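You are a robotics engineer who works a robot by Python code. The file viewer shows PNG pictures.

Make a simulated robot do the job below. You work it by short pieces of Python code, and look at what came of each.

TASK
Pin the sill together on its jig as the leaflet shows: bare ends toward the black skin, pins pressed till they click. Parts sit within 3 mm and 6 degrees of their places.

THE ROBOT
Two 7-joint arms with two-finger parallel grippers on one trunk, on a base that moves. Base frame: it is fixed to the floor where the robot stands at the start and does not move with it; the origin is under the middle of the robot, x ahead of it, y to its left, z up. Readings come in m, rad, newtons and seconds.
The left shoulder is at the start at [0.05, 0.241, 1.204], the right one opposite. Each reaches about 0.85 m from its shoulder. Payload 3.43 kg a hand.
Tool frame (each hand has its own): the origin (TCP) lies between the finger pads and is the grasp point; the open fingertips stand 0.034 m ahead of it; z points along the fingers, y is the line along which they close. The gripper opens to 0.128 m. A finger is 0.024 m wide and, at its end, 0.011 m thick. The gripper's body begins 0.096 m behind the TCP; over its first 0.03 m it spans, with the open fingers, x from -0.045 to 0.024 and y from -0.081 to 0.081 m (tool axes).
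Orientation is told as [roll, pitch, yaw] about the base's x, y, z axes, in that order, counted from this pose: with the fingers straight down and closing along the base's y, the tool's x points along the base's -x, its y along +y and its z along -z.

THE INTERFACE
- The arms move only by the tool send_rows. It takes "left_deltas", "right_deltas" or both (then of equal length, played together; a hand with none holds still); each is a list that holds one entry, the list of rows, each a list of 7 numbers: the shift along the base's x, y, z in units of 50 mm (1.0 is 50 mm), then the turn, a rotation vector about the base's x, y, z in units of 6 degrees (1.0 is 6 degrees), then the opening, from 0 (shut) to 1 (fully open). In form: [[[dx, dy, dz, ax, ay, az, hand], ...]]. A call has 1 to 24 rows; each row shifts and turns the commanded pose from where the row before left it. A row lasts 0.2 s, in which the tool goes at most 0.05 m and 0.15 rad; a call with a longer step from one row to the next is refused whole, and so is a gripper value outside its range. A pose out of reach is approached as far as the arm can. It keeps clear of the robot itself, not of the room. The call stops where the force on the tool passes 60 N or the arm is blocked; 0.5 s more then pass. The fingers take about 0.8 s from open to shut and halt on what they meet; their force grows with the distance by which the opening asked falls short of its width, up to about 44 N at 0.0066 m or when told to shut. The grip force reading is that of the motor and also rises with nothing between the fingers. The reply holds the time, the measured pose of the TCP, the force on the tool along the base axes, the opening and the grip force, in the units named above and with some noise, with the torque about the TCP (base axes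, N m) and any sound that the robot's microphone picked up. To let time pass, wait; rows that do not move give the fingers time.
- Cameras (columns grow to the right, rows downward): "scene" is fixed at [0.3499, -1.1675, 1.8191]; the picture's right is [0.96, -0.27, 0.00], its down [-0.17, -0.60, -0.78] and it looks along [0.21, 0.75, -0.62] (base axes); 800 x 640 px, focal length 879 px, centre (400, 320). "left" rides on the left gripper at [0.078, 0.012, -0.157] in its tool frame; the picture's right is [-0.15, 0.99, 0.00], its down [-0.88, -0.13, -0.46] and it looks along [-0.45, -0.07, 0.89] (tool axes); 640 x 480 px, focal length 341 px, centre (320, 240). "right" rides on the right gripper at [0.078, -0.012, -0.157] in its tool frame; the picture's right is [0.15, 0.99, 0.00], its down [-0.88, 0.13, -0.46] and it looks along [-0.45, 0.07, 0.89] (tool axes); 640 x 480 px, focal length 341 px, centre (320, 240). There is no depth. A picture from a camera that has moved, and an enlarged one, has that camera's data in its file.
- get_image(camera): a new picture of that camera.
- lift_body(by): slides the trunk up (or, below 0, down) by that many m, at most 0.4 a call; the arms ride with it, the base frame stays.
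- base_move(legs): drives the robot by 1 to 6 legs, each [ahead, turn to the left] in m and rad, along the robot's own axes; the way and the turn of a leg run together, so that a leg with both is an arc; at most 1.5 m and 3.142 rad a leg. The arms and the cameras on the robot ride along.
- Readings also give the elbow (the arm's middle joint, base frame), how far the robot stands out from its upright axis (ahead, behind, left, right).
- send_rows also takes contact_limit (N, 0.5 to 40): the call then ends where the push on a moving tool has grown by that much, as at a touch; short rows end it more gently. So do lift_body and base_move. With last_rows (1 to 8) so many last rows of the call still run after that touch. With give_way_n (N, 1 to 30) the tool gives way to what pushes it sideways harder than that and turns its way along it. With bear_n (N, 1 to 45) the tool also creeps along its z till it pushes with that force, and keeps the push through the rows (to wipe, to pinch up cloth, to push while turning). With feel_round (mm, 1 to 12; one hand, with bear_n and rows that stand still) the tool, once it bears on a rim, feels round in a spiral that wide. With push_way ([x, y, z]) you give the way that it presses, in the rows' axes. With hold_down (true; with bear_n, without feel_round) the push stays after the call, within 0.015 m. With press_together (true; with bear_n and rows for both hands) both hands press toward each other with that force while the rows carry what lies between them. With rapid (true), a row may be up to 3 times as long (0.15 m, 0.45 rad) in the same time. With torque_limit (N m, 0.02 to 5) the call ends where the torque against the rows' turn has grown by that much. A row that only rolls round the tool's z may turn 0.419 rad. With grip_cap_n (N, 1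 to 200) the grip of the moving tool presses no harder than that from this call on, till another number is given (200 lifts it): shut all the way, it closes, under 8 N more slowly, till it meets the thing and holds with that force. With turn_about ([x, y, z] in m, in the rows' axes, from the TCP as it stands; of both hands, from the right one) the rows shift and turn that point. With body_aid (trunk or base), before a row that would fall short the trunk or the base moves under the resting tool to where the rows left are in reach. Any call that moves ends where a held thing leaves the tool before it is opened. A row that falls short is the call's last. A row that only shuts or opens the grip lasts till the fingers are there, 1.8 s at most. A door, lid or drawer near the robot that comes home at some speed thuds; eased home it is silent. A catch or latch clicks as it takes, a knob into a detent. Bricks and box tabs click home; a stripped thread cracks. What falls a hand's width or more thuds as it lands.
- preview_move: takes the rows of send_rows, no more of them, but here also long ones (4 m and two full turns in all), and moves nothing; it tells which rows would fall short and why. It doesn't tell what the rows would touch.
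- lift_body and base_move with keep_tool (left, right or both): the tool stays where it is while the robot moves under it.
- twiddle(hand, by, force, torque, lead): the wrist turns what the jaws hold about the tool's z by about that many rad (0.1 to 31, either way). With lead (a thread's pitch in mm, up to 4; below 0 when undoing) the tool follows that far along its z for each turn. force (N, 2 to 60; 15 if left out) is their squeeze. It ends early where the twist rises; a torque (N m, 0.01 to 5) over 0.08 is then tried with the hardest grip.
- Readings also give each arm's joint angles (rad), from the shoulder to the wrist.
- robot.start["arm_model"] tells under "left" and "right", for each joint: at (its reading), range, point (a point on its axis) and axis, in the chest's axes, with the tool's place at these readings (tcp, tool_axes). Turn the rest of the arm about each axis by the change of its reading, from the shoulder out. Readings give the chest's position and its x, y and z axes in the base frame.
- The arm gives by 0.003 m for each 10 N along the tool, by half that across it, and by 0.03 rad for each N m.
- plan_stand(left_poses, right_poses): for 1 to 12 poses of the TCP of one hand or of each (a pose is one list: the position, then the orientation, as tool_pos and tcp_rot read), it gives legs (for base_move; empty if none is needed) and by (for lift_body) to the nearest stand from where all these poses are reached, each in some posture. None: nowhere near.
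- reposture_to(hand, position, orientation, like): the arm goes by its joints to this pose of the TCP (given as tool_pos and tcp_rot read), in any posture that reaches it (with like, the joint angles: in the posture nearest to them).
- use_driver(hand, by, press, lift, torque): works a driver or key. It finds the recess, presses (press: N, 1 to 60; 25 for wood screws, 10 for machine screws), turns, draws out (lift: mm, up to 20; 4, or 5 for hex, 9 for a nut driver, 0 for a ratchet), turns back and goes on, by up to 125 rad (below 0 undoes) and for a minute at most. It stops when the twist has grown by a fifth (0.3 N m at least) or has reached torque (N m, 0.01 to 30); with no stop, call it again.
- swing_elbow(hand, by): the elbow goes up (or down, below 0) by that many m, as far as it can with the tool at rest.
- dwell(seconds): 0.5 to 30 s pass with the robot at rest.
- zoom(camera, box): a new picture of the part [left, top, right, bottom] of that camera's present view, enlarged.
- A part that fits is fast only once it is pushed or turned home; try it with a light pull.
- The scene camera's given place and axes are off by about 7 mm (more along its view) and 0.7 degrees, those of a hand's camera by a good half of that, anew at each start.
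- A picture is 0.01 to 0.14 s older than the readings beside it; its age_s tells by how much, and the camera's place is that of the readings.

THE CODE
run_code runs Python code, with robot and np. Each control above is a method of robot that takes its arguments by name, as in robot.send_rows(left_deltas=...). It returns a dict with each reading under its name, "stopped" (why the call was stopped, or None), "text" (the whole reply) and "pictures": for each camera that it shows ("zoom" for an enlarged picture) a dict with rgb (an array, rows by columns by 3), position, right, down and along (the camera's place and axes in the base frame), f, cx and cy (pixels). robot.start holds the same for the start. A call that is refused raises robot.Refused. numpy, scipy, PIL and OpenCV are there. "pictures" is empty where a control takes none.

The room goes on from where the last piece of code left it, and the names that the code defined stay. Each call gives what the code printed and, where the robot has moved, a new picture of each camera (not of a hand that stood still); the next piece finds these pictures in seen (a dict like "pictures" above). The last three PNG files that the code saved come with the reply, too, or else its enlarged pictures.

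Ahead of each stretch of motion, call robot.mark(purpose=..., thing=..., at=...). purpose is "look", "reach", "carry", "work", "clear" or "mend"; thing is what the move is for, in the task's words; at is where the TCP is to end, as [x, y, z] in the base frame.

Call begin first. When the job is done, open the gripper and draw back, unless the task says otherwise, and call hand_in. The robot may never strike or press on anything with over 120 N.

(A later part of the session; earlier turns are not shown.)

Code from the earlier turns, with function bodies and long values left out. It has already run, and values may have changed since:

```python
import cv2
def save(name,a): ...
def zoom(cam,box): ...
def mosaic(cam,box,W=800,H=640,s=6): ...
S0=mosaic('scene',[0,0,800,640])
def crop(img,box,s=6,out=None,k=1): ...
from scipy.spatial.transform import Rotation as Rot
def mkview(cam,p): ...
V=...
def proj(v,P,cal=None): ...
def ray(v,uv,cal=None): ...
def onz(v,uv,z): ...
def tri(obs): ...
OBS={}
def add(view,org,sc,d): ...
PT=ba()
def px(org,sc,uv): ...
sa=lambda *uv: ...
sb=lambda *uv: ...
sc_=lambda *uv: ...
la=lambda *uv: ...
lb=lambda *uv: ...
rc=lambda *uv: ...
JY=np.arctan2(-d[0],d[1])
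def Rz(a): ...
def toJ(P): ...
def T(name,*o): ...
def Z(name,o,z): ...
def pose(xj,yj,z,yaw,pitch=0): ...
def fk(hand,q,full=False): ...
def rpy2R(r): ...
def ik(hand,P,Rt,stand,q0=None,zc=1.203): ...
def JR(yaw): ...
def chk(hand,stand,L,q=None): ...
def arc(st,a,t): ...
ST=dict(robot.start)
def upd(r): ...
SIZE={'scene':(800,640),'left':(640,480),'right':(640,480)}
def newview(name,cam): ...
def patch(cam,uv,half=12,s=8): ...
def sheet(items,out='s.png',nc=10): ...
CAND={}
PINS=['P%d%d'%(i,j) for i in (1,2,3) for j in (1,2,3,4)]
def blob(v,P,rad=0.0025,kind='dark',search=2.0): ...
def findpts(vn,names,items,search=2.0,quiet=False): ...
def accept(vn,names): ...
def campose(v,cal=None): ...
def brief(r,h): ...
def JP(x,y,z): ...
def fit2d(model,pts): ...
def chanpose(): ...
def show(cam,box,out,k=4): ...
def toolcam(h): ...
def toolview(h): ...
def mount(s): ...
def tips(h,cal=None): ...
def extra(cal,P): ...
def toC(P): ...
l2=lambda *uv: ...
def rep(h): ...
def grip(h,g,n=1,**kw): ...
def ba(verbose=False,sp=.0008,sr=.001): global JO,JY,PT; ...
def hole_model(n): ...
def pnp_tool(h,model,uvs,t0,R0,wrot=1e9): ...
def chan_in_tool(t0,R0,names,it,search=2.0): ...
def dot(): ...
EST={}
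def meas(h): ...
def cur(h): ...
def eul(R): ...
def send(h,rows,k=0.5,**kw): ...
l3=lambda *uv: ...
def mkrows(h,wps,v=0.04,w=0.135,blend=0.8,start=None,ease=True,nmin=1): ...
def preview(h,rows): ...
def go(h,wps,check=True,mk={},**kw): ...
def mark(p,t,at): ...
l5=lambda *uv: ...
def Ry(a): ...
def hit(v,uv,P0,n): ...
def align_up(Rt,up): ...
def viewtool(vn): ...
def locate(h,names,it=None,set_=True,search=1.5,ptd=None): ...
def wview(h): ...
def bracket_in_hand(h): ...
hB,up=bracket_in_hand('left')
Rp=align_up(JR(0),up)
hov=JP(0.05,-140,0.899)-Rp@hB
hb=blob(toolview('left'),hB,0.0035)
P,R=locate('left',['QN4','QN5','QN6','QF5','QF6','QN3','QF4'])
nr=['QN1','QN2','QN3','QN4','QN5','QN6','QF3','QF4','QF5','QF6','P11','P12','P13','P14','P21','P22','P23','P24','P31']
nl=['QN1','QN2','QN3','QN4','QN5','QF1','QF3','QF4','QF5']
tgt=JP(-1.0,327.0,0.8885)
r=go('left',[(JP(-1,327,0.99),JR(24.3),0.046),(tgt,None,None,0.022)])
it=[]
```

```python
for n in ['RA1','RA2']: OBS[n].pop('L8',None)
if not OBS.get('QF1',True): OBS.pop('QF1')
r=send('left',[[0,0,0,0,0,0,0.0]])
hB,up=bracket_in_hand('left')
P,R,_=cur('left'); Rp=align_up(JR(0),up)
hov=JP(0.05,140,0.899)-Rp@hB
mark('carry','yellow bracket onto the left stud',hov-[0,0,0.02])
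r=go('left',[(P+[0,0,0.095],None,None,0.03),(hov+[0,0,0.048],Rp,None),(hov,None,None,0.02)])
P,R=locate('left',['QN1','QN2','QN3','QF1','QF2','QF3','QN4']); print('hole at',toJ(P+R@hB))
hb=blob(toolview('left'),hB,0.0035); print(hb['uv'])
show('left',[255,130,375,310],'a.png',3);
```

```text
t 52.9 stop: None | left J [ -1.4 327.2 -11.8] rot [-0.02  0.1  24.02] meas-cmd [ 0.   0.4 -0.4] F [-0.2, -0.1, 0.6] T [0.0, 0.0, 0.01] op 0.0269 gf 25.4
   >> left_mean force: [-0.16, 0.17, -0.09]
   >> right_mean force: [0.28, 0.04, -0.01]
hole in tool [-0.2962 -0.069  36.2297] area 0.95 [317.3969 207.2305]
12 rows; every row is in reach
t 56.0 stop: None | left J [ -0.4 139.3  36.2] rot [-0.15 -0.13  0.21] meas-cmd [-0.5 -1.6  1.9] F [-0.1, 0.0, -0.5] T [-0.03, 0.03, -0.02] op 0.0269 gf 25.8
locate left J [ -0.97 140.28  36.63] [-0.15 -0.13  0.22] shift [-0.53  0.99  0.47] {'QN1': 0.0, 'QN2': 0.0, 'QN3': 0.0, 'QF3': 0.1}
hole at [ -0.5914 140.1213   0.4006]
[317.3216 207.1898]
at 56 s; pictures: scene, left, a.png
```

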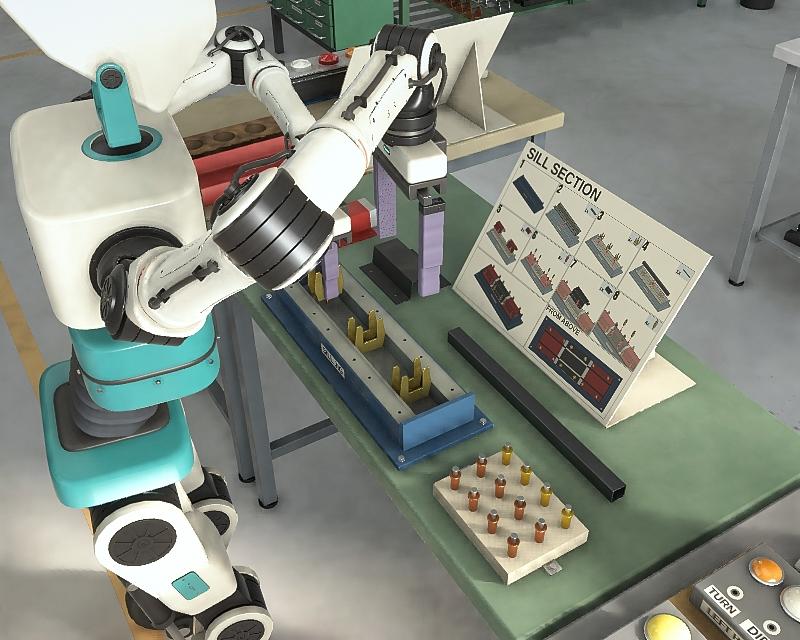

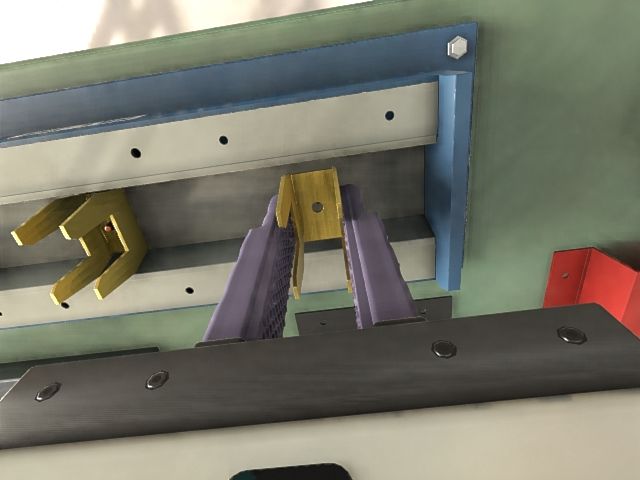

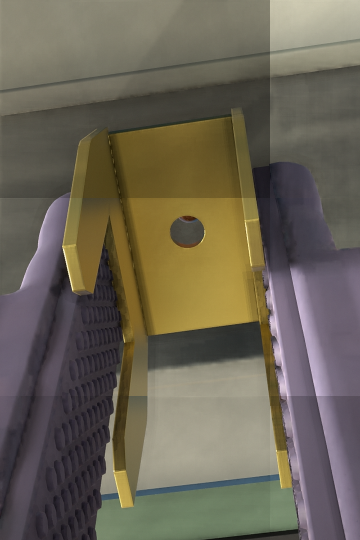

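```python
rows=mkrows('left',[(JP(0.0,140.1,0.895)-Rp@hB,Rp,None),(JP(0.0,140.1,0.8765)-Rp@hB,Rp,None)],v=0.005,ease=False)
r=send('left',rows,contact_limit=4)
P,R=locate('left',['QN1','QN2','QN3','QF1','QF2','QF3','QN4']); print('hole at',toJ(P+R@hB))
show('left',[255,130,375,310],'a.png',3);
for n in ['RA1','RA2','RA3','RA4','RB1','RB2','RB3','RB4','K1','K2','K4']: print(n,np.round(toJ(PT[n]),1))
print('tube'); 
for o in [sb(1187,551),sb(1256,521),sc_(1159,549),sc_(1237,511)]: Z('t',o,0.874)
T('top',sb(1187,551),lb(912,948),rc(1032,630));T('top',sb(1256,521),lb(943,991));T('bot',sb(1187,609),lb(926,917),rc(1026,598))
```

```text
t 57.8 stop: stopped in row 5 (left hand): the force on the tool changed by as much as was asked; the commanded pose now lies on the row's line, as far along as the tool got | left J [  0.1 139.1  14.8] rot [ 0.04  0.16 -0.14] meas-cmd [ 0.3 -1.1  2.1] F [-0.6, 0.2, -0.1] T [0.0, 0.01, 0.03] op 0.0269 gf 26.4
   >> stopped in row 5 (left hand): the force on the tool changed by as much as was asked; the commanded pose now lies on the row's line, as far along as the tool got
locate left J [  0.25 140.19  14.8 ] [ 0.04  0.16 -0.1 ] shift [ 0.19  1.14 -0.01] {'QN1': 0.1, 'QN2': 0.0, 'QN3': 0.1, 'QF3': 0.1}
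hole at [  0.4495 140.1442 -21.4258]
RA1 [-62.4 403.3 -48.4]
RA2 [-61.  493.4 -48.4]
RA3 [ 32.  402.1 -48.4]
RA4 [ 33.3 492.3 -48.4]
RB1 [109.7 333.9 -48.5]
RB2 [199.9 333.9 -48.4]
RB3 [109.7 428.3 -48.4]
RB4 [199.6 427.9 -48.4]
K1 [130.9 215.6 -48.4]
K2 [131.3 125.7 -48.5]
K4 [226.2 126.1 -48.4]
tube
t [ 0.7321 -0.077   0.874 ] [138.3 -37.  -26. ]
t [ 0.7553 -0.0696  0.874 ] [162.6 -36.  -26. ]
t [ 0.8425 -0.4751  0.874 ] [ 138.9 -450.1  -26. ]
t [ 0.8651 -0.4697  0.874 ] [ 162.1 -450.9  -26. ]
top [ 0.7326 -0.0757  0.8734] [139.1 -35.9 -26.7] [0.2 0.1 0.3]
top [ 0.7555 -0.0691  0.8735] [162.9 -35.5 -26.5] [0. 0.]
bot [ 0.7332 -0.0751  0.8511] [139.8 -35.4 -48.9] [0.2 0.3 0.3]
at 58 s; pictures: scene, left, a.png
```

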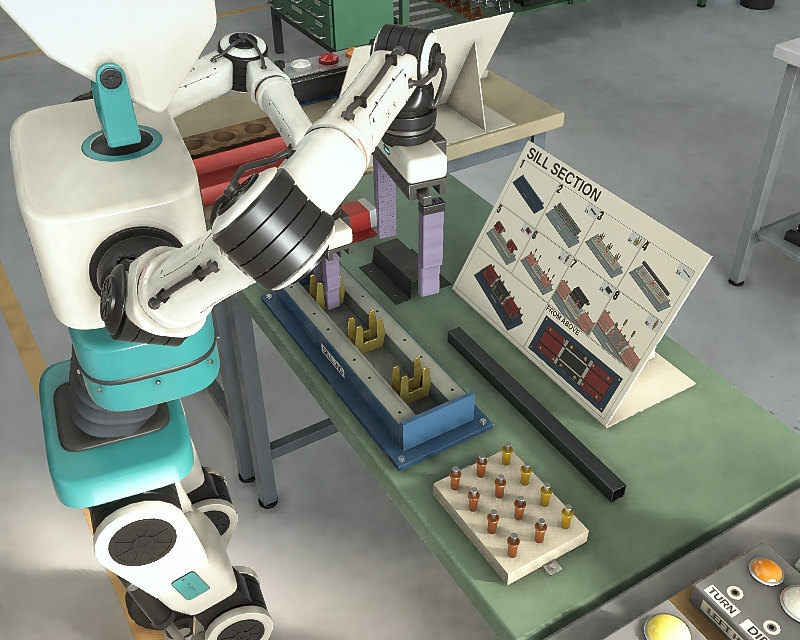

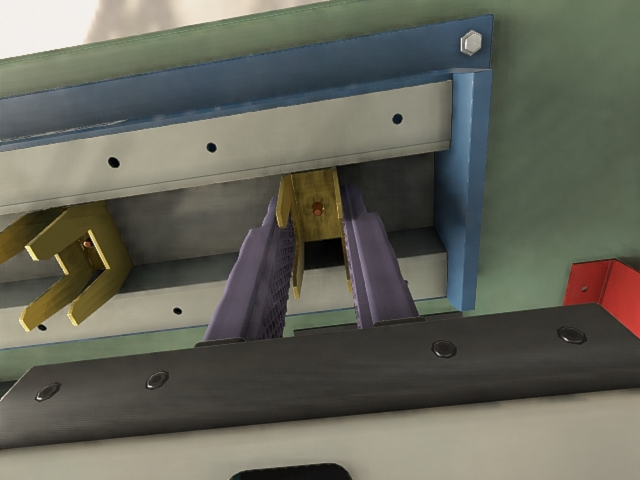

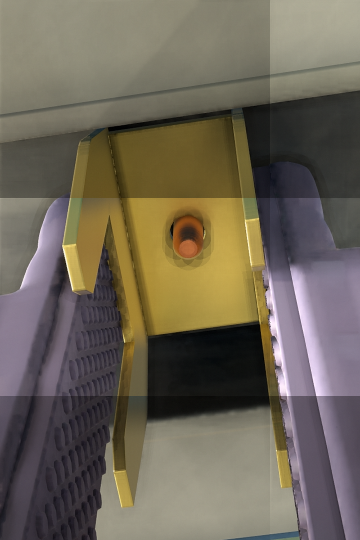

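```python
mark('clear','yellow bracket on the left stud',P+[0,0,0.08])
r=send('left',[[0,0,0,0,0,0,0.046/0.128]])
tgt=JP(-14.5,447.8,0.965)
mark('reach','red skin (near one)',tgt)
r=go('left',[(P+[0,0,0.085],None,None,0.03),(JP(-14.5,430,1.0),JR(89.2),0.085),(tgt,None,None,0.03)])
stand=tuple(ST['robot x, y, heading']); q0=np.array(ST['right_joint angles'])
def world(p): return Rz(stand[2])@p+[stand[0],stand[1],ST['chest position'][2]]
for tg in [(150.6,-275,1.02),(100,-275,1.12)]:
    q1,e=ik('right',JP(*tg),JR(90),stand,np.array([1.9,0.7,-1.9,1.3,1.7,-1.5,-1.0])); print(tg,q1,e)
    for s in np.linspace(0,1,9):
        Pq,Rq,pts=fk('right',q0+s*(q1-q0),True); print(round(s,2),np.round(toJ(world(Pq))),'wrist',np.round(toJ(world(pts[5]))),'elbow',np.round(toJ(world(pts[3]))),'z',np.round(Rz(stand[2]-JY)@Rq[:,2],2))
dot()
```

```text
t 58.5 stop: None | left J [  0.6 139.2  14.7] rot [ 0.02  0.12 -0.07] meas-cmd [ 0.6 -1.9 -0.3] F [-0.9, 0.0, -0.7] T [-0.03, -0.01, -0.01] op 0.0463 gf 0.1
   >> left_mean force: [-1.08, 0.38, 0.23]
   >> right_mean force: [-0.31, -0.14, -0.07]
18 rows; every row is in reach
t 62.7 stop: None | left J [-14.4 448.1  65.2] rot [-0.18 -0.01 89.27] meas-cmd [0.2 0.7 0.4] F [0.3, 0.2, -0.3] T [0.04, -0.01, -0.03] op 0.0843 gf 0.1
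(150.6, -275, 1.02) [ 1.8287  0.6496 -1.8531  1.2061  1.8061 -1.53   -1.2061] 0.00020969469528425152
0.0 [ -46. -208.  316.] wrist [ -46. -208.  552.] elbow [-287. -382.  506.] z [ 0.  0. -1.]
0.12 [ -48. -314.  325.] wrist [ -78. -339.  558.] elbow [-357. -416.  474.] z [ 0.13  0.1  -0.99]
0.25 [ -61. -394.  295.] wrist [-115. -448.  518.] elbow [-398. -442.  416.] z [ 0.23  0.23 -0.95]
0.38 [ -57. -428.  234.] wrist [-123. -517.  443.] elbow [-403. -459.  349.] z [ 0.28  0.38 -0.88]
0.5 [ -26. -414.  168.] wrist [ -87. -532.  363.] elbow [-371. -464.  292.] z [ 0.26  0.5  -0.83]
0.62 [  22. -365.  119.] wrist [ -18. -499.  309.] elbow [-312. -458.  261.] z [ 0.17  0.57 -0.81]
0.75 [  69. -307.   93.] wrist [  58. -430.  294.] elbow [-241. -439.  264.] z [ 0.05  0.52 -0.85]
0.88 [ 111. -270.   92.] wrist [ 117. -348.  315.] elbow [-178. -408.  303.] z [-0.03  0.33 -0.94]
1.0 [ 151. -275.  124.] wrist [ 151. -275.  360.] elbow [-137. -364.  367.] z [-0. -0. -1.]
(100, -275, 1.12) [ 2.0324  0.7555 -1.8077  1.3716  1.8796 -1.7205 -1.1293] 0.0001076971612403445
0.0 [ -46. -208.  316.] wrist [ -46. -208.  552.] elbow [-287. -382.  506.] z [ 0.  0. -1.]
0.12 [ -57. -309.  331.] wrist [ -85. -328.  565.] elbow [-360. -413.  478.] z [ 0.12  0.08 -0.99]
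0.25 [ -76. -380.  312.] wrist [-126. -429.  537.] elbow [-405. -438.  424.] z [ 0.21  0.21 -0.96]
0.38 [ -76. -410.  266.] wrist [-138. -494.  478.] elbow [-412. -455.  361.] z [ 0.26  0.35 -0.9 ]
0.5 [ -49. -399.  218.] wrist [-105. -513.  416.] elbow [-382. -464.  308.] z [ 0.24  0.48 -0.84]
0.62 [  -5. -357.  186.] wrist [ -42. -486.  380.] elbow [-325. -462.  283.] z [ 0.16  0.55 -0.82]
0.75 [  38. -307.  177.] wrist [  27. -424.  381.] elbow [-260. -449.  293.] z [ 0.05  0.5  -0.87]
0.88 [  73. -273.  188.] wrist [  77. -347.  412.] elbow [-205. -423.  339.] z [-0.02  0.31 -0.95]
1.0 [ 100. -275.  224.] wrist [ 100. -275.  460.] elbow [-175. -384.  409.] z [-0. -0. -1.]
at 63 s; pictures: scene, left, s.png
```

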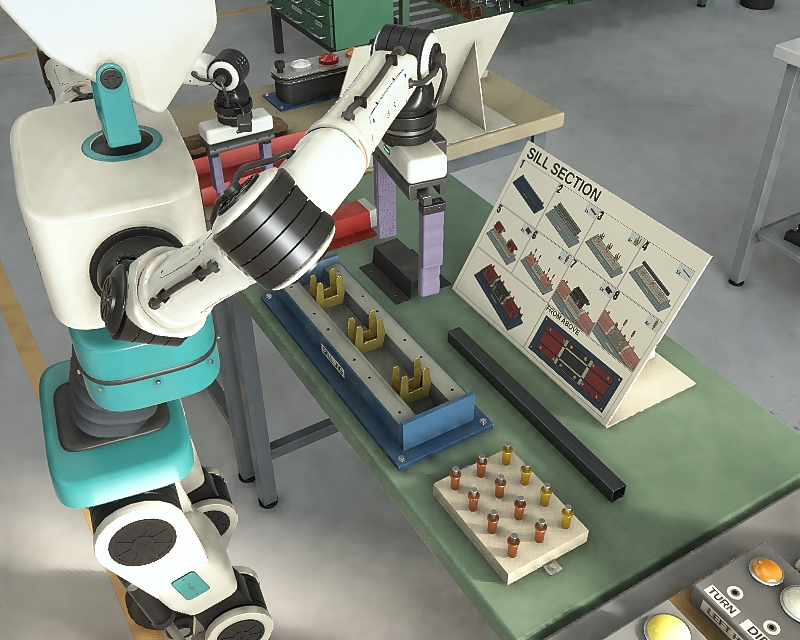

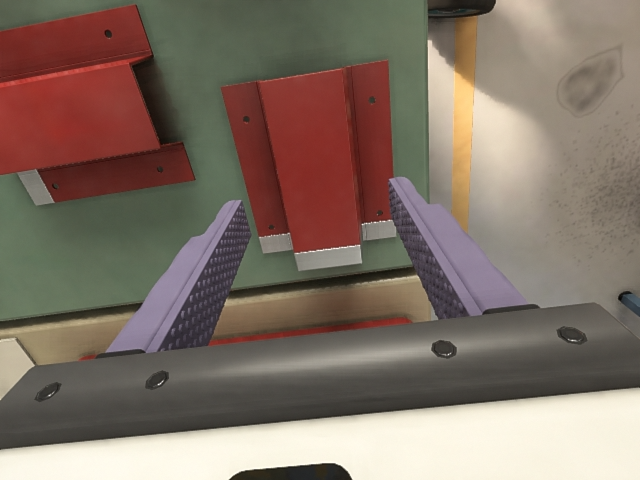

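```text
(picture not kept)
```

```python
tgt=JP(150.6,-275.3,1.03)
q1,e=ik('right',tgt,JR(90),stand,np.array([1.9,0.7,-1.9,1.3,1.7,-1.5,-1.0]))
mark('reach','black tube',JP(150.6,-275.3,0.89))
r=upd(robot.reposture_to(hand='right',position=[float(x) for x in tgt],orientation=[0.0,0.0,float(JY+np.pi/2)],like=[float(x) for x in q1])); EST.pop('right',None)
print(r['stopped'],r['t'],r['right_joint angles'],toJ(cur('right')[0]),eul(cur('right')[1]),r['trunk travel left (down, up)']); dot()
```

```text
None 67.6 [1.787, 0.656, -1.761, 1.196, 1.752, -1.581, -1.204] [ 151.014  -275.0823  129.5276] [ 0.1  -0.2  90.01] [-0.379, 0.022]
at 68 s; pictures: scene, right, s.png
```

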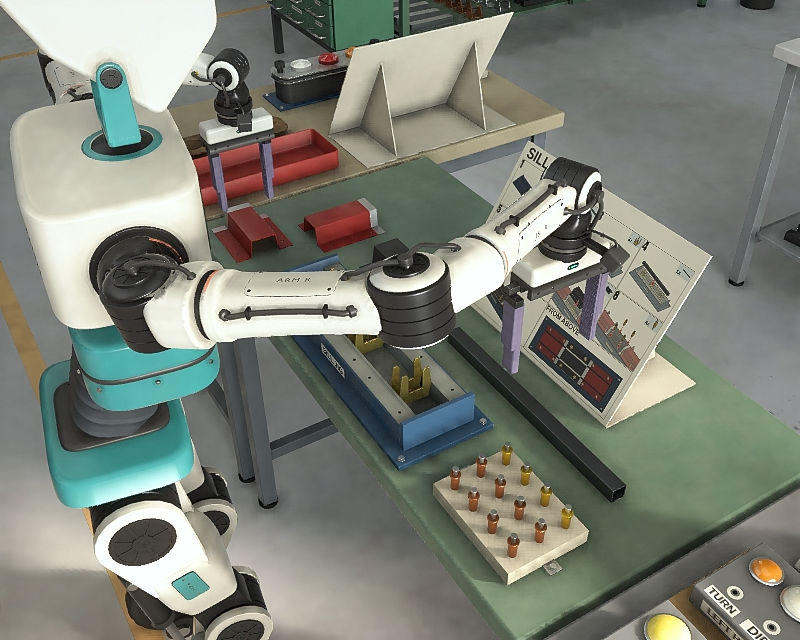

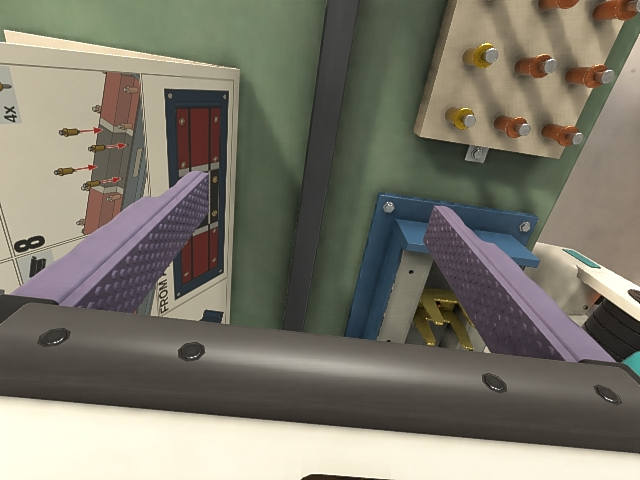

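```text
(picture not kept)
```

```python
newview('R3','right'); it=[]
nr=['QF6','P11','P12','P21','P22','P31','P32']; findpts('R3',nr,it); sheet(it)
show('right',[370,185,550,285],'a.png',5)
a=show('scene',[600,475,640,510],'b.png',12)
b=S0[(320)*6:(355)*6,440*6:480*6]; save('b.png',np.hstack([a,cv2.resize(b,None,fx=2,fy=2,interpolation=cv2.INTER_CUBIC)]))
```

```text
R3 QF6 [-0.21 -0.32] 1.85 0.78
R3 P11 [-1.36 -0.16] 0.13 1.06
R3 P12 [-1.47  0.05] 0.12 1.2
R3 P21 [-1.11 -0.4 ] 0.14 1.04
R3 P22 [-1.26 -0.08] 0.16 1.18
R3 P31 [-0.    0.62] 0.63 2.2
R3 P32 [0.26 1.05] 0.61 2.19
at 68 s; pictures: s.png, a.png, b.png
```

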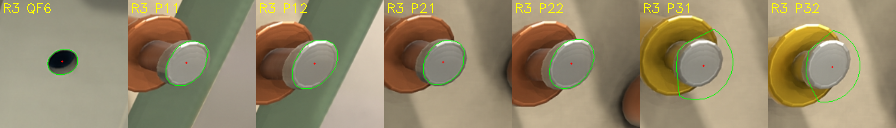

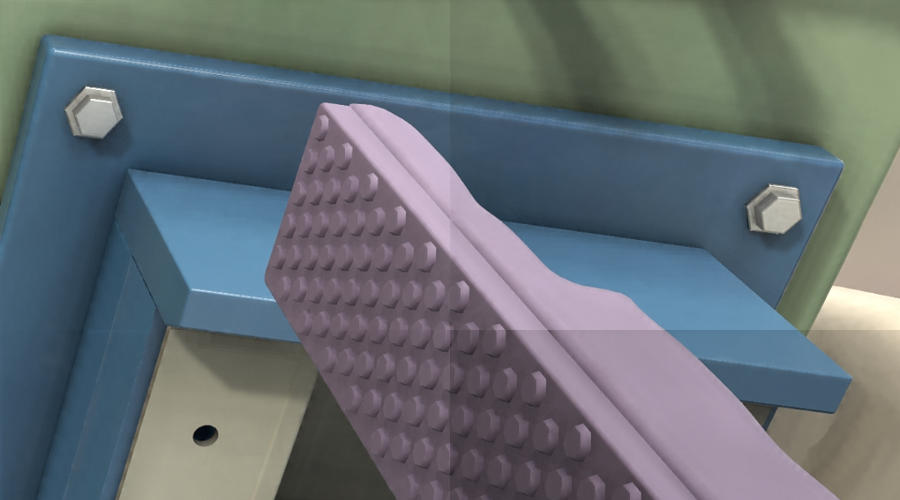

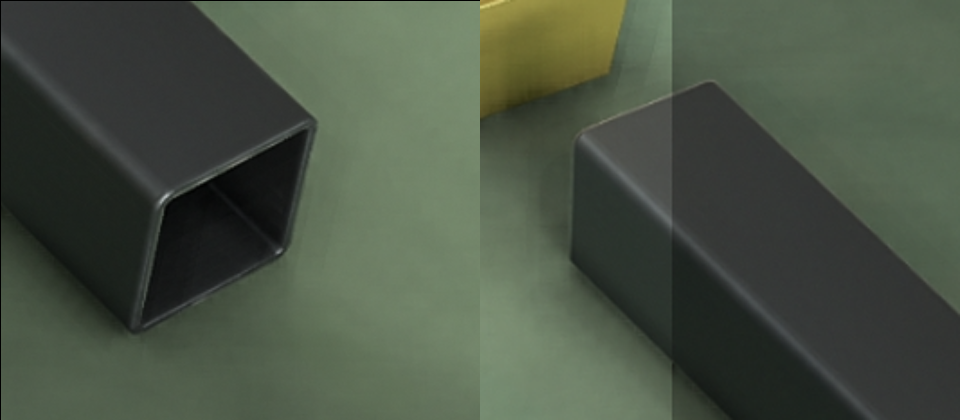

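```python
accept('R3',['QF6','P11','P21']); add('R3',(370,185),5,dict(BF6=(97,116),BN6=(780,215),cF6=(46,36)))
ba(True)
e1=Z('near',(V['S0'],px((600,475),12,(224,226.75))),0.862); e2=Z('far',(V['S0'],px((440,320),12,(164.5,106.5))),0.874)
tc=(e1+e2)/2; ta=np.arctan2(-(e2-e1)[0],(e2-e1)[1]); print(toJ(tc),np.degrees(ta-JY),np.linalg.norm((e2-e1)[:2]))
EST['right']=viewtool('R3')
Rt=rpy2R([0,0,ta+np.pi/2]); tgt=np.r_[(tc+Rz(ta)@[0,-0.032,0])[:2],0.890]
mark('reach','black tube',tgt)
r=go('right',[(tgt+[0,0,0.05],Rt,0.046,0.03),(tgt,None,None,0.02)]); dot()
```

```text
cost 68.3 263
scene [-2.3  5.6 -7.1  2.2 -2.8  7.4] [1.3 1.1 1.7 0.6 0.9 0.8]
left [ 0.8  0.5  2.7 -8.9  2.9 -0.3] [0.3 0.3 0.8 1.1 0.8 1. ]
right [-2.4  2.4  5.9  4.1  8.8 -0.5] [0.4 0.4 0.9 1.2 1.  1. ]
levels [0.8998 0.8632 0.8588 0.8514 0.8764 0.9126 0.9019] sd N1 [0.0004 0.0004 0.0008]
L0 [-0.2 -0.3 -0.8 -0.7 -0.2 -0.4]
R0 [-0.2 -0.3  0.1 -0.2 -0.1  0.6]
L1 [ 1.1  0.2  0.3  0.2 -0.3  0.3]
R1 [-0.3  0.7  0.1  0.7  0.3 -0.6]
L2 [-0.4  0.2 -0.5 -0.   0.1  0.6]
L3 [ 0.9  0.3  0.3  0.1 -0.1 -0.5]
L4 [ 0.1 -0.2  0.5  0.1  0.1  0.3]
L6 [-0.5 -0.2  0.5  0.4  0.4 -0.4]
R2 [-0.3 -0.4 -1.  -0.5  0.2  0.1]
L7 [ 0.4 -0.1 -0.  -0.4 -0.4 -0.1]
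R3 [-0.4  0.2  0.3  0.1  0.4  0.3]
  bad cF6 S0 [1.2 0.2]
jig [ 0.5891 -0.0778  0.8998] 15.414904889368247 0.37020125330862036 0.0941207948208916
near [ 0.8543 -0.4721  0.862 ] [ 150.8 -450.6  -37.8]
far [ 0.7443 -0.072   0.874 ] [151.2 -35.7 -25.8]
[ 151.0075 -243.1386  -31.8184] -0.04354136237511193 0.41488943167668574
8 rows; every row is in reach
t 69.5 stop: None | right J [ 150.8 -275.4   -9.7] rot [ 0.04  0.07 90.06] meas-cmd [-0.4 -0.6  0.3] F [-0.2, 0.7, 0.3] T [-0.01, -0.01, 0.0] op 0.0461 gf 0.2
at 70 s; pictures: scene, right, s.png
```

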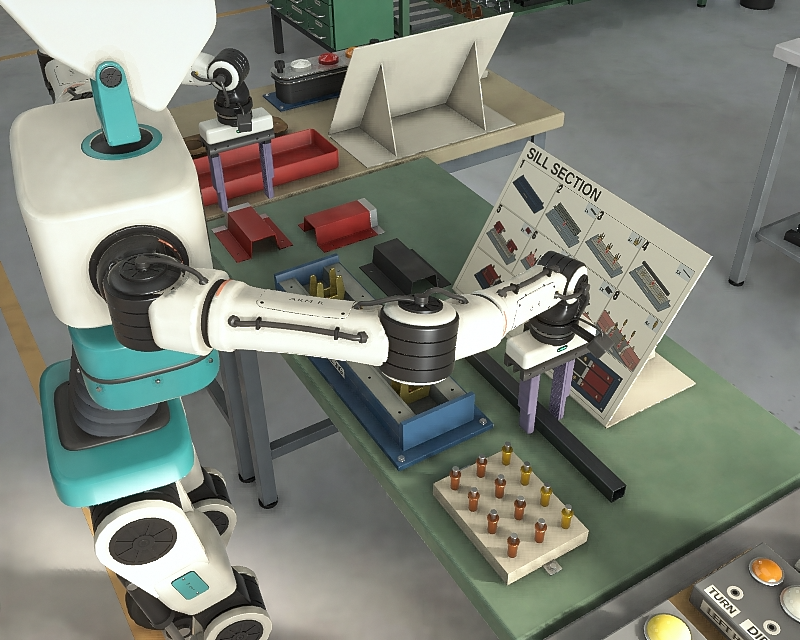

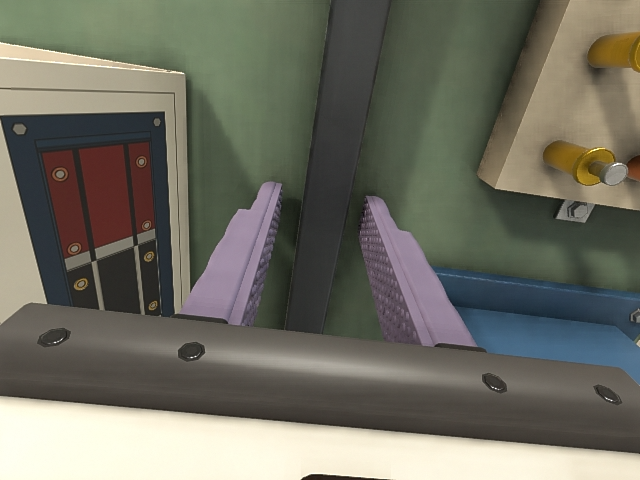

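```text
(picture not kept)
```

```python
r=send('right',[[0,0,0,0,0,0,0.0]])
P,R,_=cur('right'); tT=R.T@(np.r_[tc[:2],0.862]-P); tT[1]=0; upT=R.T@[0,0,1]; print(tT*1000,upT)
ref_tube=robot.get_image(camera='right')['pictures']['right']['rgb']
Rp=JR(90)
hov=JP(0,0,0.962)-Rp@tT
mark('carry','black tube into the brackets',JP(0,0,0.9085)-Rp@tT)
r=go('right',[(P+[0,0,0.1]+Rz(JY)@[-0.01,0.01,0],None,None,0.03),(hov+[0,0,0.02],Rp,None,0.03),(hov,None,None,0.015)])
it=[];P,R=locate('right',['QN3','QN4','QN5','QN6','QF3','QF4','QF5','QF6','QN2','QF2'],it); print('tube at',toJ(P+R@tT)); dot()
```

```text
t 70.5 stop: None | right J [ 150.5 -275.6   -9.6] rot [ 0.05  0.07 90.06] meas-cmd [-0.5 -0.4  0.1] F [-1.7, 0.1, 0.3] T [-0.03, 0.02, -0.01] op 0.0248 gf 44.1
   >> left_mean force: [-0.08, -0.24, -0.07]
   >> right_mean force: [-0.13, 0.08, 0.12]
[-32.5057   0.      28.1477] [ 0.0011  0.0007 -1.    ]
16 rows; every row is in reach
t 74.1 stop: None | right J [  0.2 -32.5  90. ] rot [ 0.03  0.27 90.07] meas-cmd [ 0.4 -0.  -0.7] F [0.9, -0.1, -4.3] T [-0.13, -0.08, 0.0] op 0.0248 gf 44.1
locate right J [  0.02 -31.42  89.92] [ 0.03  0.27 90.07] shift [-0.18  1.09 -0.07] {'QN4': 0.0, 'QN5': 0.0, 'QF4': 0.0, 'QF5': 0.0}
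tube at [-0.0297  0.9516 61.6166]
at 74 s; pictures: scene, right, s.png
```

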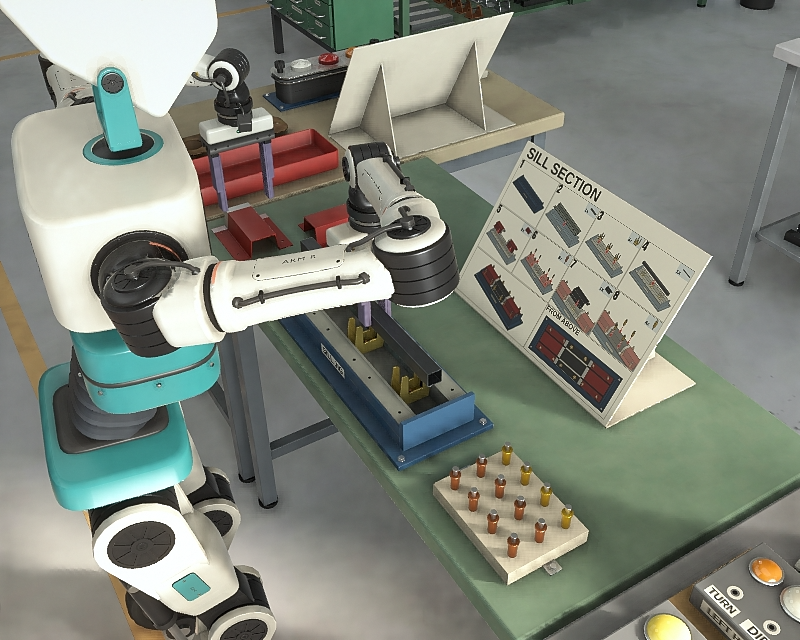

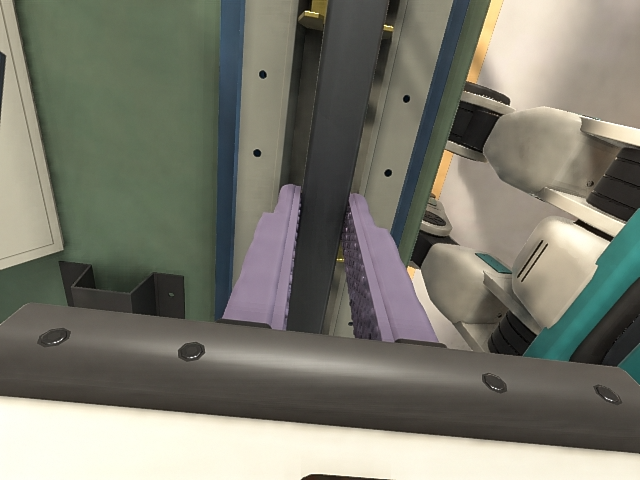

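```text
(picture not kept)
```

```python
def overlay(cam,v,pts3,half,s,lines=None,center=None):
    uv=proj(v,np.array(pts3)); c=uv.mean(0) if center is None else center
    img,org,s=patch(cam,c,half,s); img=img.copy(); q=(uv-org)*s-0.5
    for a in q: cv2.circle(img,(int(round(a[0]*16)),int(round(a[1]*16))),32,(255,0,0),-1,cv2.LINE_AA,4)
    return img,org,s
def tube_ends():
    P,R,_=cur('right'); ims=[]
    for sg in (1,-1):
        c=[P+R@(tT+[sg*0.2075,a*0.0125,b*0.0125-0.0005]) for a in (-1,1) for b in (-1,1)]
        im,org,s=overlay('scene',V['S0'],c,18,12); ims.append(np.clip(im.astype(float)*1.6,0,255))
    save('a.png',np.hstack(ims))
tube_ends()
```

```text
at 74 s; pictures: a.png
```

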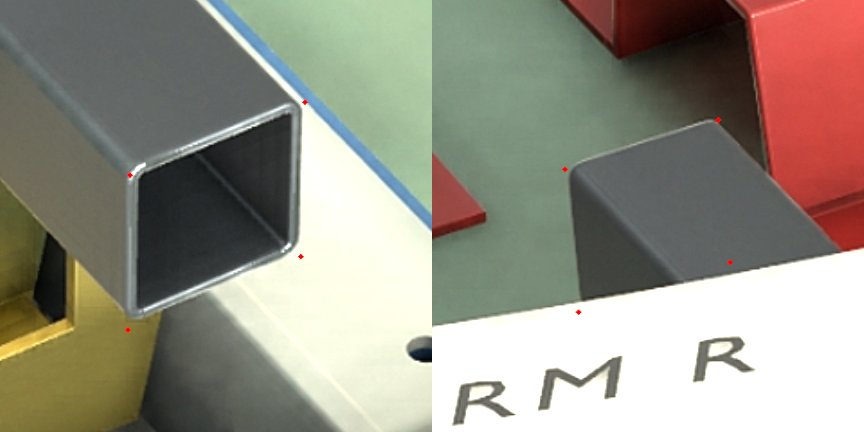

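```python
rows=mkrows('right',[(JP(0.3,-0.3,0.955)-Rp@tT,Rp,None),(JP(0.3,-0.3,0.906)-Rp@tT,Rp,None)],v=0.005,ease=False)
r=send('right',rows,contact_limit=7)
P,R=locate('right',['QN3','QN4','QN5','QN6','QF3','QF4','QF5','QF6','QN2','QF2']); print('tube at',toJ(P+R@tT)); tube_ends()
```

```text
t 77.3 stop: stopped in row 12 (right hand): the force on the tool changed by as much as was asked; the commanded pose now lies on the row's line, as far along as the tool got | right J [  1.  -34.2  37.9] rot [ 0.09 -0.05 89.98] meas-cmd [ 0.7 -1.4  3.6] F [-0.7, -0.7, -2.4] T [-0.24, -0.05, 0.1] op 0.0248 gf 44.1
   >> stopped in row 12 (right hand): the force on the tool changed by as much as was asked; the commanded pose now lies on the row's line, as far along as the tool got
locate right J [  0.67 -33.56  37.69] [ 0.09 -0.05 89.97] shift [-0.31  0.63 -0.26] {'QN4': 0.1, 'QN5': 0.1, 'QF4': 0.1, 'QF5': 0.1}
tube at [ 0.6498 -1.0284  9.57  ]
at 77 s; pictures: scene, right, a.png
```

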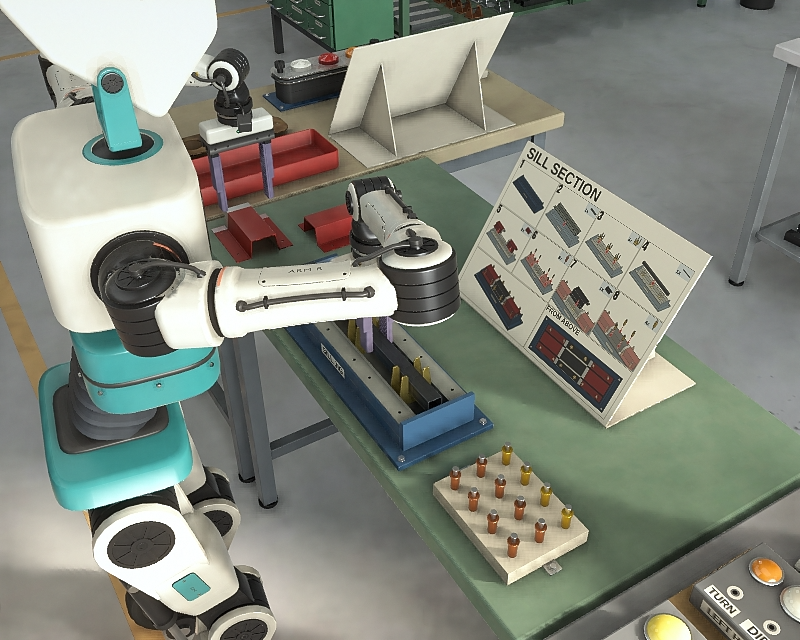

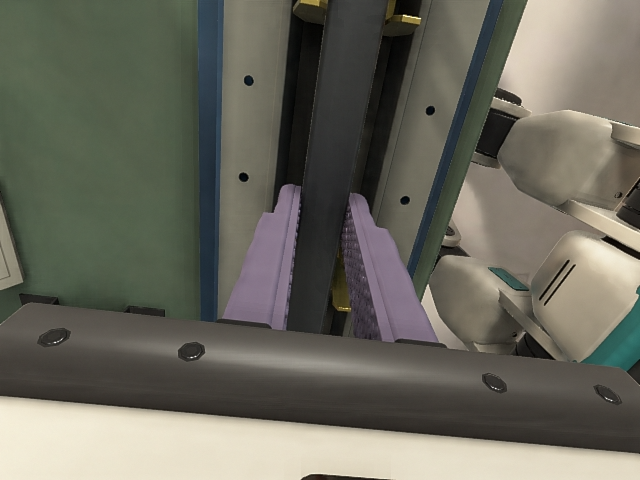

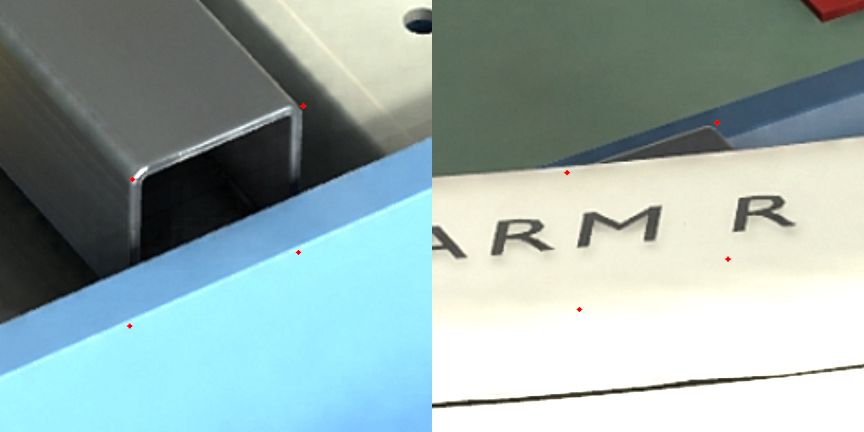

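```python
for n in PINS: print(n,np.round(toJ(PT[n]),1))
mark('clear','black tube',P+[0,0,0.07])
r=send('right',[[0,0,0,0,0,0,0.036/0.128]])
tgt=np.r_[PT['P14'][:2],0.965]
mark('reach','copper pin',tgt)
r=go('right',[(P+[0,0,0.07],None,None,0.03),(tgt+[0,0,0.035],JR(0),0.034),(tgt,None,None,0.03)]); print(r['right_joint angles']); dot()
```

```text
P11 [ -44.1 -329.2   12.7]
P12 [ -44.2 -373.3   12.7]
P13 [ -44.2 -417.3   12.7]
P14 [ -44.4 -461.5   12.7]
P21 [  -0.1 -329.3   12.7]
P22 [  -0.2 -373.3   12.7]
P23 [  -0.2 -417.4   12.7]
P24 [  -0.2 -461.5   12.7]
P31 [  43.8 -329.3   12.7]
P32 [  43.9 -373.4   12.7]
P33 [  44.  -417.4   12.7]
P34 [  43.8 -461.6   12.7]
t 78.0 stop: None | right J [  1.2 -33.7  37.6] rot [-0.05 -0.01 89.93] meas-cmd [ 1.1 -0.3 -0.3] F [-0.5, 0.1, -1.0] T [0.01, 0.0, 0.03] op 0.0356 gf 0.1
   >> left_mean force: [0.15, 0.13, 0.0]
   >> right_mean force: [-0.6, -0.72, -0.85]
17 rows; every row is in reach
t 82.0 stop: None | right J [ -44.2 -462.2   64.8] rot [-0.02 -0.02 -0.22] meas-cmd [ 0.3 -1.3 -0.7] F [-0.5, -0.1, 0.3] T [0.0, 0.0, -0.01] op 0.0336 gf 0.1
[1.77, 1.431, -1.803, 1.663, 1.593, -1.534, 0.077]
at 82 s; pictures: scene, right, s.png
```

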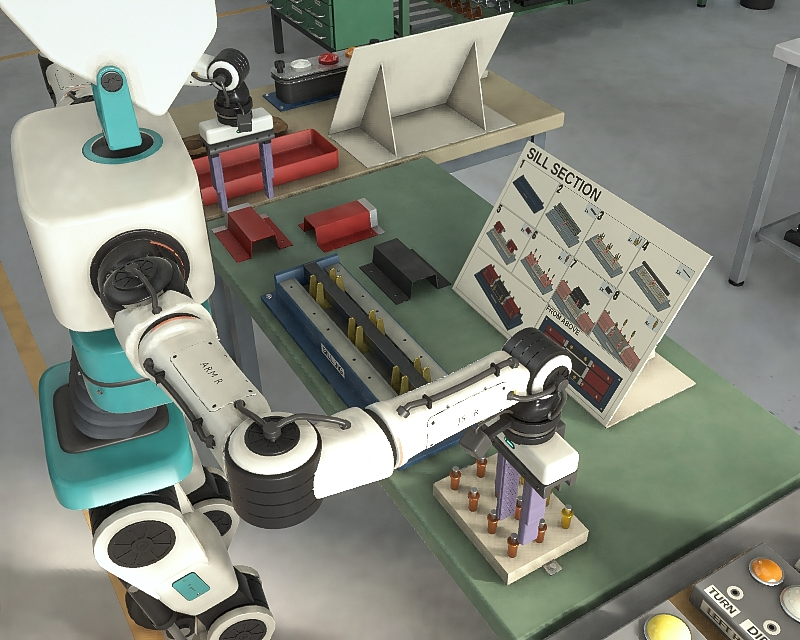

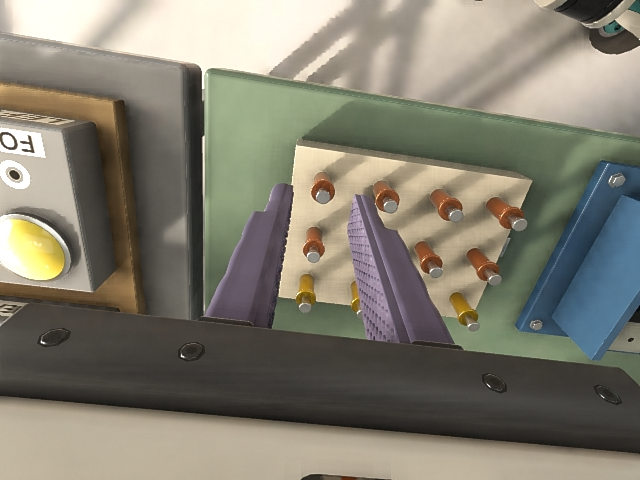

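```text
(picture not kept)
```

```python
from scipy.optimize import minimize
def hole(v,P,n=np.array([0,0,1.]),rad=0.0026,th=0.0016,search=0.003,fitr=True):
    P=np.array(P,float); uv=proj(v,P); W,Hh=SIZE[v['cam']]; p,R=campose(v); dist=(P-p)@R[:,2]
    if dist<0.02: return None
    rp=rad*v['f']/dist
    if not(rp*1.3<uv[0]<W-rp*1.3 and rp*1.3<uv[1]<Hh-rp*1.3): return None
    half=max(5,int(np.ceil((rad*1.8+search)*v['f']/dist))); s=max(2,int(64/half))
    img,org,s=patch(v['cam'],uv,half,s); f=np.log(img.astype(float)+15); N=f.shape[0]
    e1=np.cross(n,[0.3,1,0.1]); e1/=np.linalg.norm(e1); e2=np.cross(n,e1)
    A=np.stack([(proj(v,P+e*1e-3)-proj(v,P-e*1e-3))/2e-3 for e in (e1,e2)],1); Ai=np.linalg.inv(A)
    db=Ai@(proj(v,P-n*th)-uv)
    yy,xx=np.mgrid[:N,:N]; q=(np.stack([xx,yy],-1)+0.5)/s+org-uv; q=q@Ai.T
    w=0.5/s*np.abs(Ai).max()+0.00004
    def cost(x,f=f,q=q):
        r=x[2] if len(x)>2 else rad
        d1=np.hypot(q[...,0]-x[0],q[...,1]-x[1]); m=d1<rad*1.75; d1=d1[m]; qq=q[m]; ff=f[m]
        d2=np.hypot(qq[:,0]-x[0]-db[0],qq[:,1]-x[1]-db[1])
        a=0.5*(1+np.tanh((r-d1)/w)); b=0.5*(1+np.tanh((r-d2)/w)); win=np.clip((rad*1.75-d1)/(rad*0.3),0,1)[:,None]
        u=(qq-x[:2])/rad; wl=a*(1-b)
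        B=np.stack([1-a,a*b,wl,wl*u[:,0],wl*u[:,1],a*b*u[:,0],a*b*u[:,1],(1-a)*u[:,0],(1-a)*u[:,1]],1)*win
        c=np.linalg.solve(B.T@B+1e-3*np.eye(9),B.T@(ff*win)); res=((B@c-ff*win)**2).sum(); tot=(((ff-(ff*win**2).sum(0)/(win**2).sum())*win)**2).sum()
        return res/(tot+0.002*len(ff))+0.002*len(ff)/(tot+0.002*len(ff))
    g=np.arange(-search,search+1e-9,0.0006); fs=f[::2,::2]; qs=q[::2,::2]
    best=min(((cost(np.array([a,b]),fs,qs),a,b) for a in g for b in g))
    x0=np.array([best[1],best[2],rad][:3 if fitr else 2])*1000
    o=minimize(lambda x:cost(x/1000),x0,method='Nelder-Mead',options=dict(xatol=0.01,fatol=1e-5,initial_simplex=np.vstack([x0,x0+0.25*np.eye(len(x0))])))
    x=o.x/1000; r=x[2] if fitr else rad; c=uv+A@x[:2]; im=cv2.resize(img,(128,128),interpolation=cv2.INTER_CUBIC)
    t=np.linspace(0,2*np.pi,17)[:-1]; pts=((c+(A@np.stack([np.cos(t),np.sin(t)])*r).T)-org)*128/(2*half)-0.5
    for a in pts: cv2.circle(im,(int(round(a[0])),int(round(a[1]))),0,(0,255,0),-1)
    return dict(uv=c,pred=uv,img=im,r=r,cost=o.fun,P=P+e1*x[0]+e2*x[1])
newview('L9','left'); it=[]
for n in ['RA1','RA2','RA3','RA4','RB1','RB3','RB4']:
    b=hole(V['L9'],PT[n]); CAND[('L9',n)]=b; it.append((n,b['img'])); print(n,np.round(b['uv']-b['pred'],2),round(b['r']*2000,2),round(b['cost'],3),np.round(toJ(b['P']),2))
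for n in ['RA1','RA4','RB1','RB2','K1','K2','K4']:
    b=hole(V['S0'],PT[n]); CAND[('S0',n)]=b; it.append((n,b['img'])); print(n,np.round(b['uv']-b['pred'],2),round(b['r']*2000,2),round(b['cost'],3),np.round(toJ(b['P']),2))
sheet(it,nc=7)
```

```text
RA1 [-1.16  0.43] 5.03 0.087 [-61.52 403.48 -48.39]
RA2 [-0.82  0.35] 4.97 0.085 [-60.3  493.67 -48.42]
RA3 [-0.78  0.15] 5.01 0.087 [ 32.62 402.16 -48.41]
RA4 [-0.64  0.2 ] 4.96 0.077 [ 33.88 492.38 -48.42]
RB1 [-0.82  0.55] 4.91 0.061 [110.45 334.1  -48.43]
RB3 [-0.79  0.13] 4.91 0.054 [110.44 428.29 -48.42]
RB4 [-0.82  0.63] 4.86 0.059 [200.6  428.33 -48.42]
RA1 [-0.01 -0.08] 4.91 0.072 [-62.28 403.58 -48.39]
RA4 [0.07 0.02] 4.38 0.15 [ 33.38 492.15 -48.42]
RB1 [-0.05 -0.06] 4.87 0.148 [109.78 334.13 -48.43]
RB2 [-0.03 -0.04] 4.83 0.089 [199.96 334.01 -48.42]
K1 [ 0.16 -0.09] 5.63 0.162 [131.3  215.68 -48.41]
K2 [0.1  0.02] 5.51 0.146 [131.46 125.58 -48.44]
K4 [-0.03  0.14] 5.07 0.196 [225.95 125.67 -48.42]
at 82 s; pictures: s.png
```

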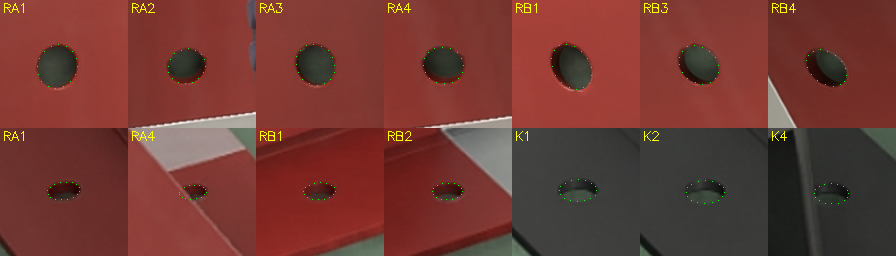

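```python
accept('L9',['RA1','RA2','RA3','RA4','RB1','RB3','RB4']); accept('S0',['RA1','RB1','RB2','K1','K2']); OBS['cF6'].pop('R3'); ba()
SK=np.array([[-.047,-.045,0],[-.047,.045,0],[.047,-.045,0],[.047,.045,0]])
t,aA,e=fit2d(SK[:,:2],[PT[n] for n in ['RA1','RA2','RA3','RA4']]); cA=np.r_[t,PT['RA1'][2]]; print(toJ(cA),np.degrees(aA-JY),e)
EST['left']=viewtool('L9')
tgt=np.r_[cA[:2],0.8915]; Rt=rpy2R([0,0,aA+np.pi/2])
mark('reach','red skin (near one)',tgt)
r=go('left',[(tgt+[0,0,0.04],Rt,0.08),(tgt,None,None)],mk=dict(v=0.02),check=False)
r=send('left',[[0,0,0,0,0,0,0.0]],grip_cap_n=35)
def skin_in_tool(h,t0,R0,rad=0.0025,idx=range(4),it=None,search=0.002,wrot=0.01):
    v=toolview(h); M=[];U=[]
    for i in idx:
        b=hole(v,R0@SK[i]+t0,R0[:,2],rad,search=search,fitr=False)
        if b is None: continue
        if it is not None: it.append(('%d %.2f'%(i,b['cost']),b['img']))
        if b['cost']<0.25: M.append(SK[i]);U.append(b['uv'])
    t,R,e=pnp_tool(h,M,U,t0,R0,wrot); print('skin in tool',len(M),np.round(t*1000,2),'rot',np.round(np.degrees(Rot.from_matrix(R@R0.T).as_rotvec()),2),'err',round(e,2)); return t,R
P,R,_=cur('left'); it=[]; print(R.T@(cA-P)*1000)
tS,RS=skin_in_tool('left',R.T@(cA-P),R.T@Rz(aA),it=it); sheet(it)
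```

```text
cost 49.6 275
scene [-2.3  6.1 -6.7  2.6 -2.9  7.7] [1.3 1.1 1.6 0.6 0.8 0.7]
left [ 0.9  0.5  2.7 -8.9  2.7  0.1] [0.3 0.3 0.7 1.  0.8 0.9]
right [-2.4  2.5  5.8  4.6  8.6  0. ] [0.4 0.4 0.8 1.2 1.  0.9]
levels [0.8998 0.8631 0.8588 0.8514 0.8765 0.9125 0.9017] sd N1 [0.0004 0.0004 0.0008]
jig [ 0.589  -0.0778  0.8998] 15.38983377752017 0.3702472095976453 0.09410641840412648
[-14.5648 447.8381 -48.3583] -0.797184393978478 0.00014988825474893108
t 83.6 stop: None | left J [-14.6 447.4  -8.6] rot [-0.07 -0.04 89.32] meas-cmd [ 0.  -0.8 -0.5] F [0.3, 0.5, -0.6] T [-0.02, 0.02, 0.0] op 0.0799 gf 0.1
t 84.7 stop: None | left J [-14.5 447.3  -8.7] rot [-0.06 -0.04 89.32] meas-cmd [ 0.1 -0.3 -0.3] F [0.2, 1.1, 1.2] T [-0.27, 0.22, 0.0] op 0.0595 gf 34.5
   >> left_mean force: [0.01, -0.03, 0.21]
   >> right_mean force: [-0.01, 0.0, 0.0]
[-0.5198  0.1131 39.6402]
skin in tool 3 [ 0.17 -0.05 40.1 ] rot [0.67 1.24 0.12] err 0.07
at 85 s; pictures: scene, left, s.png
```

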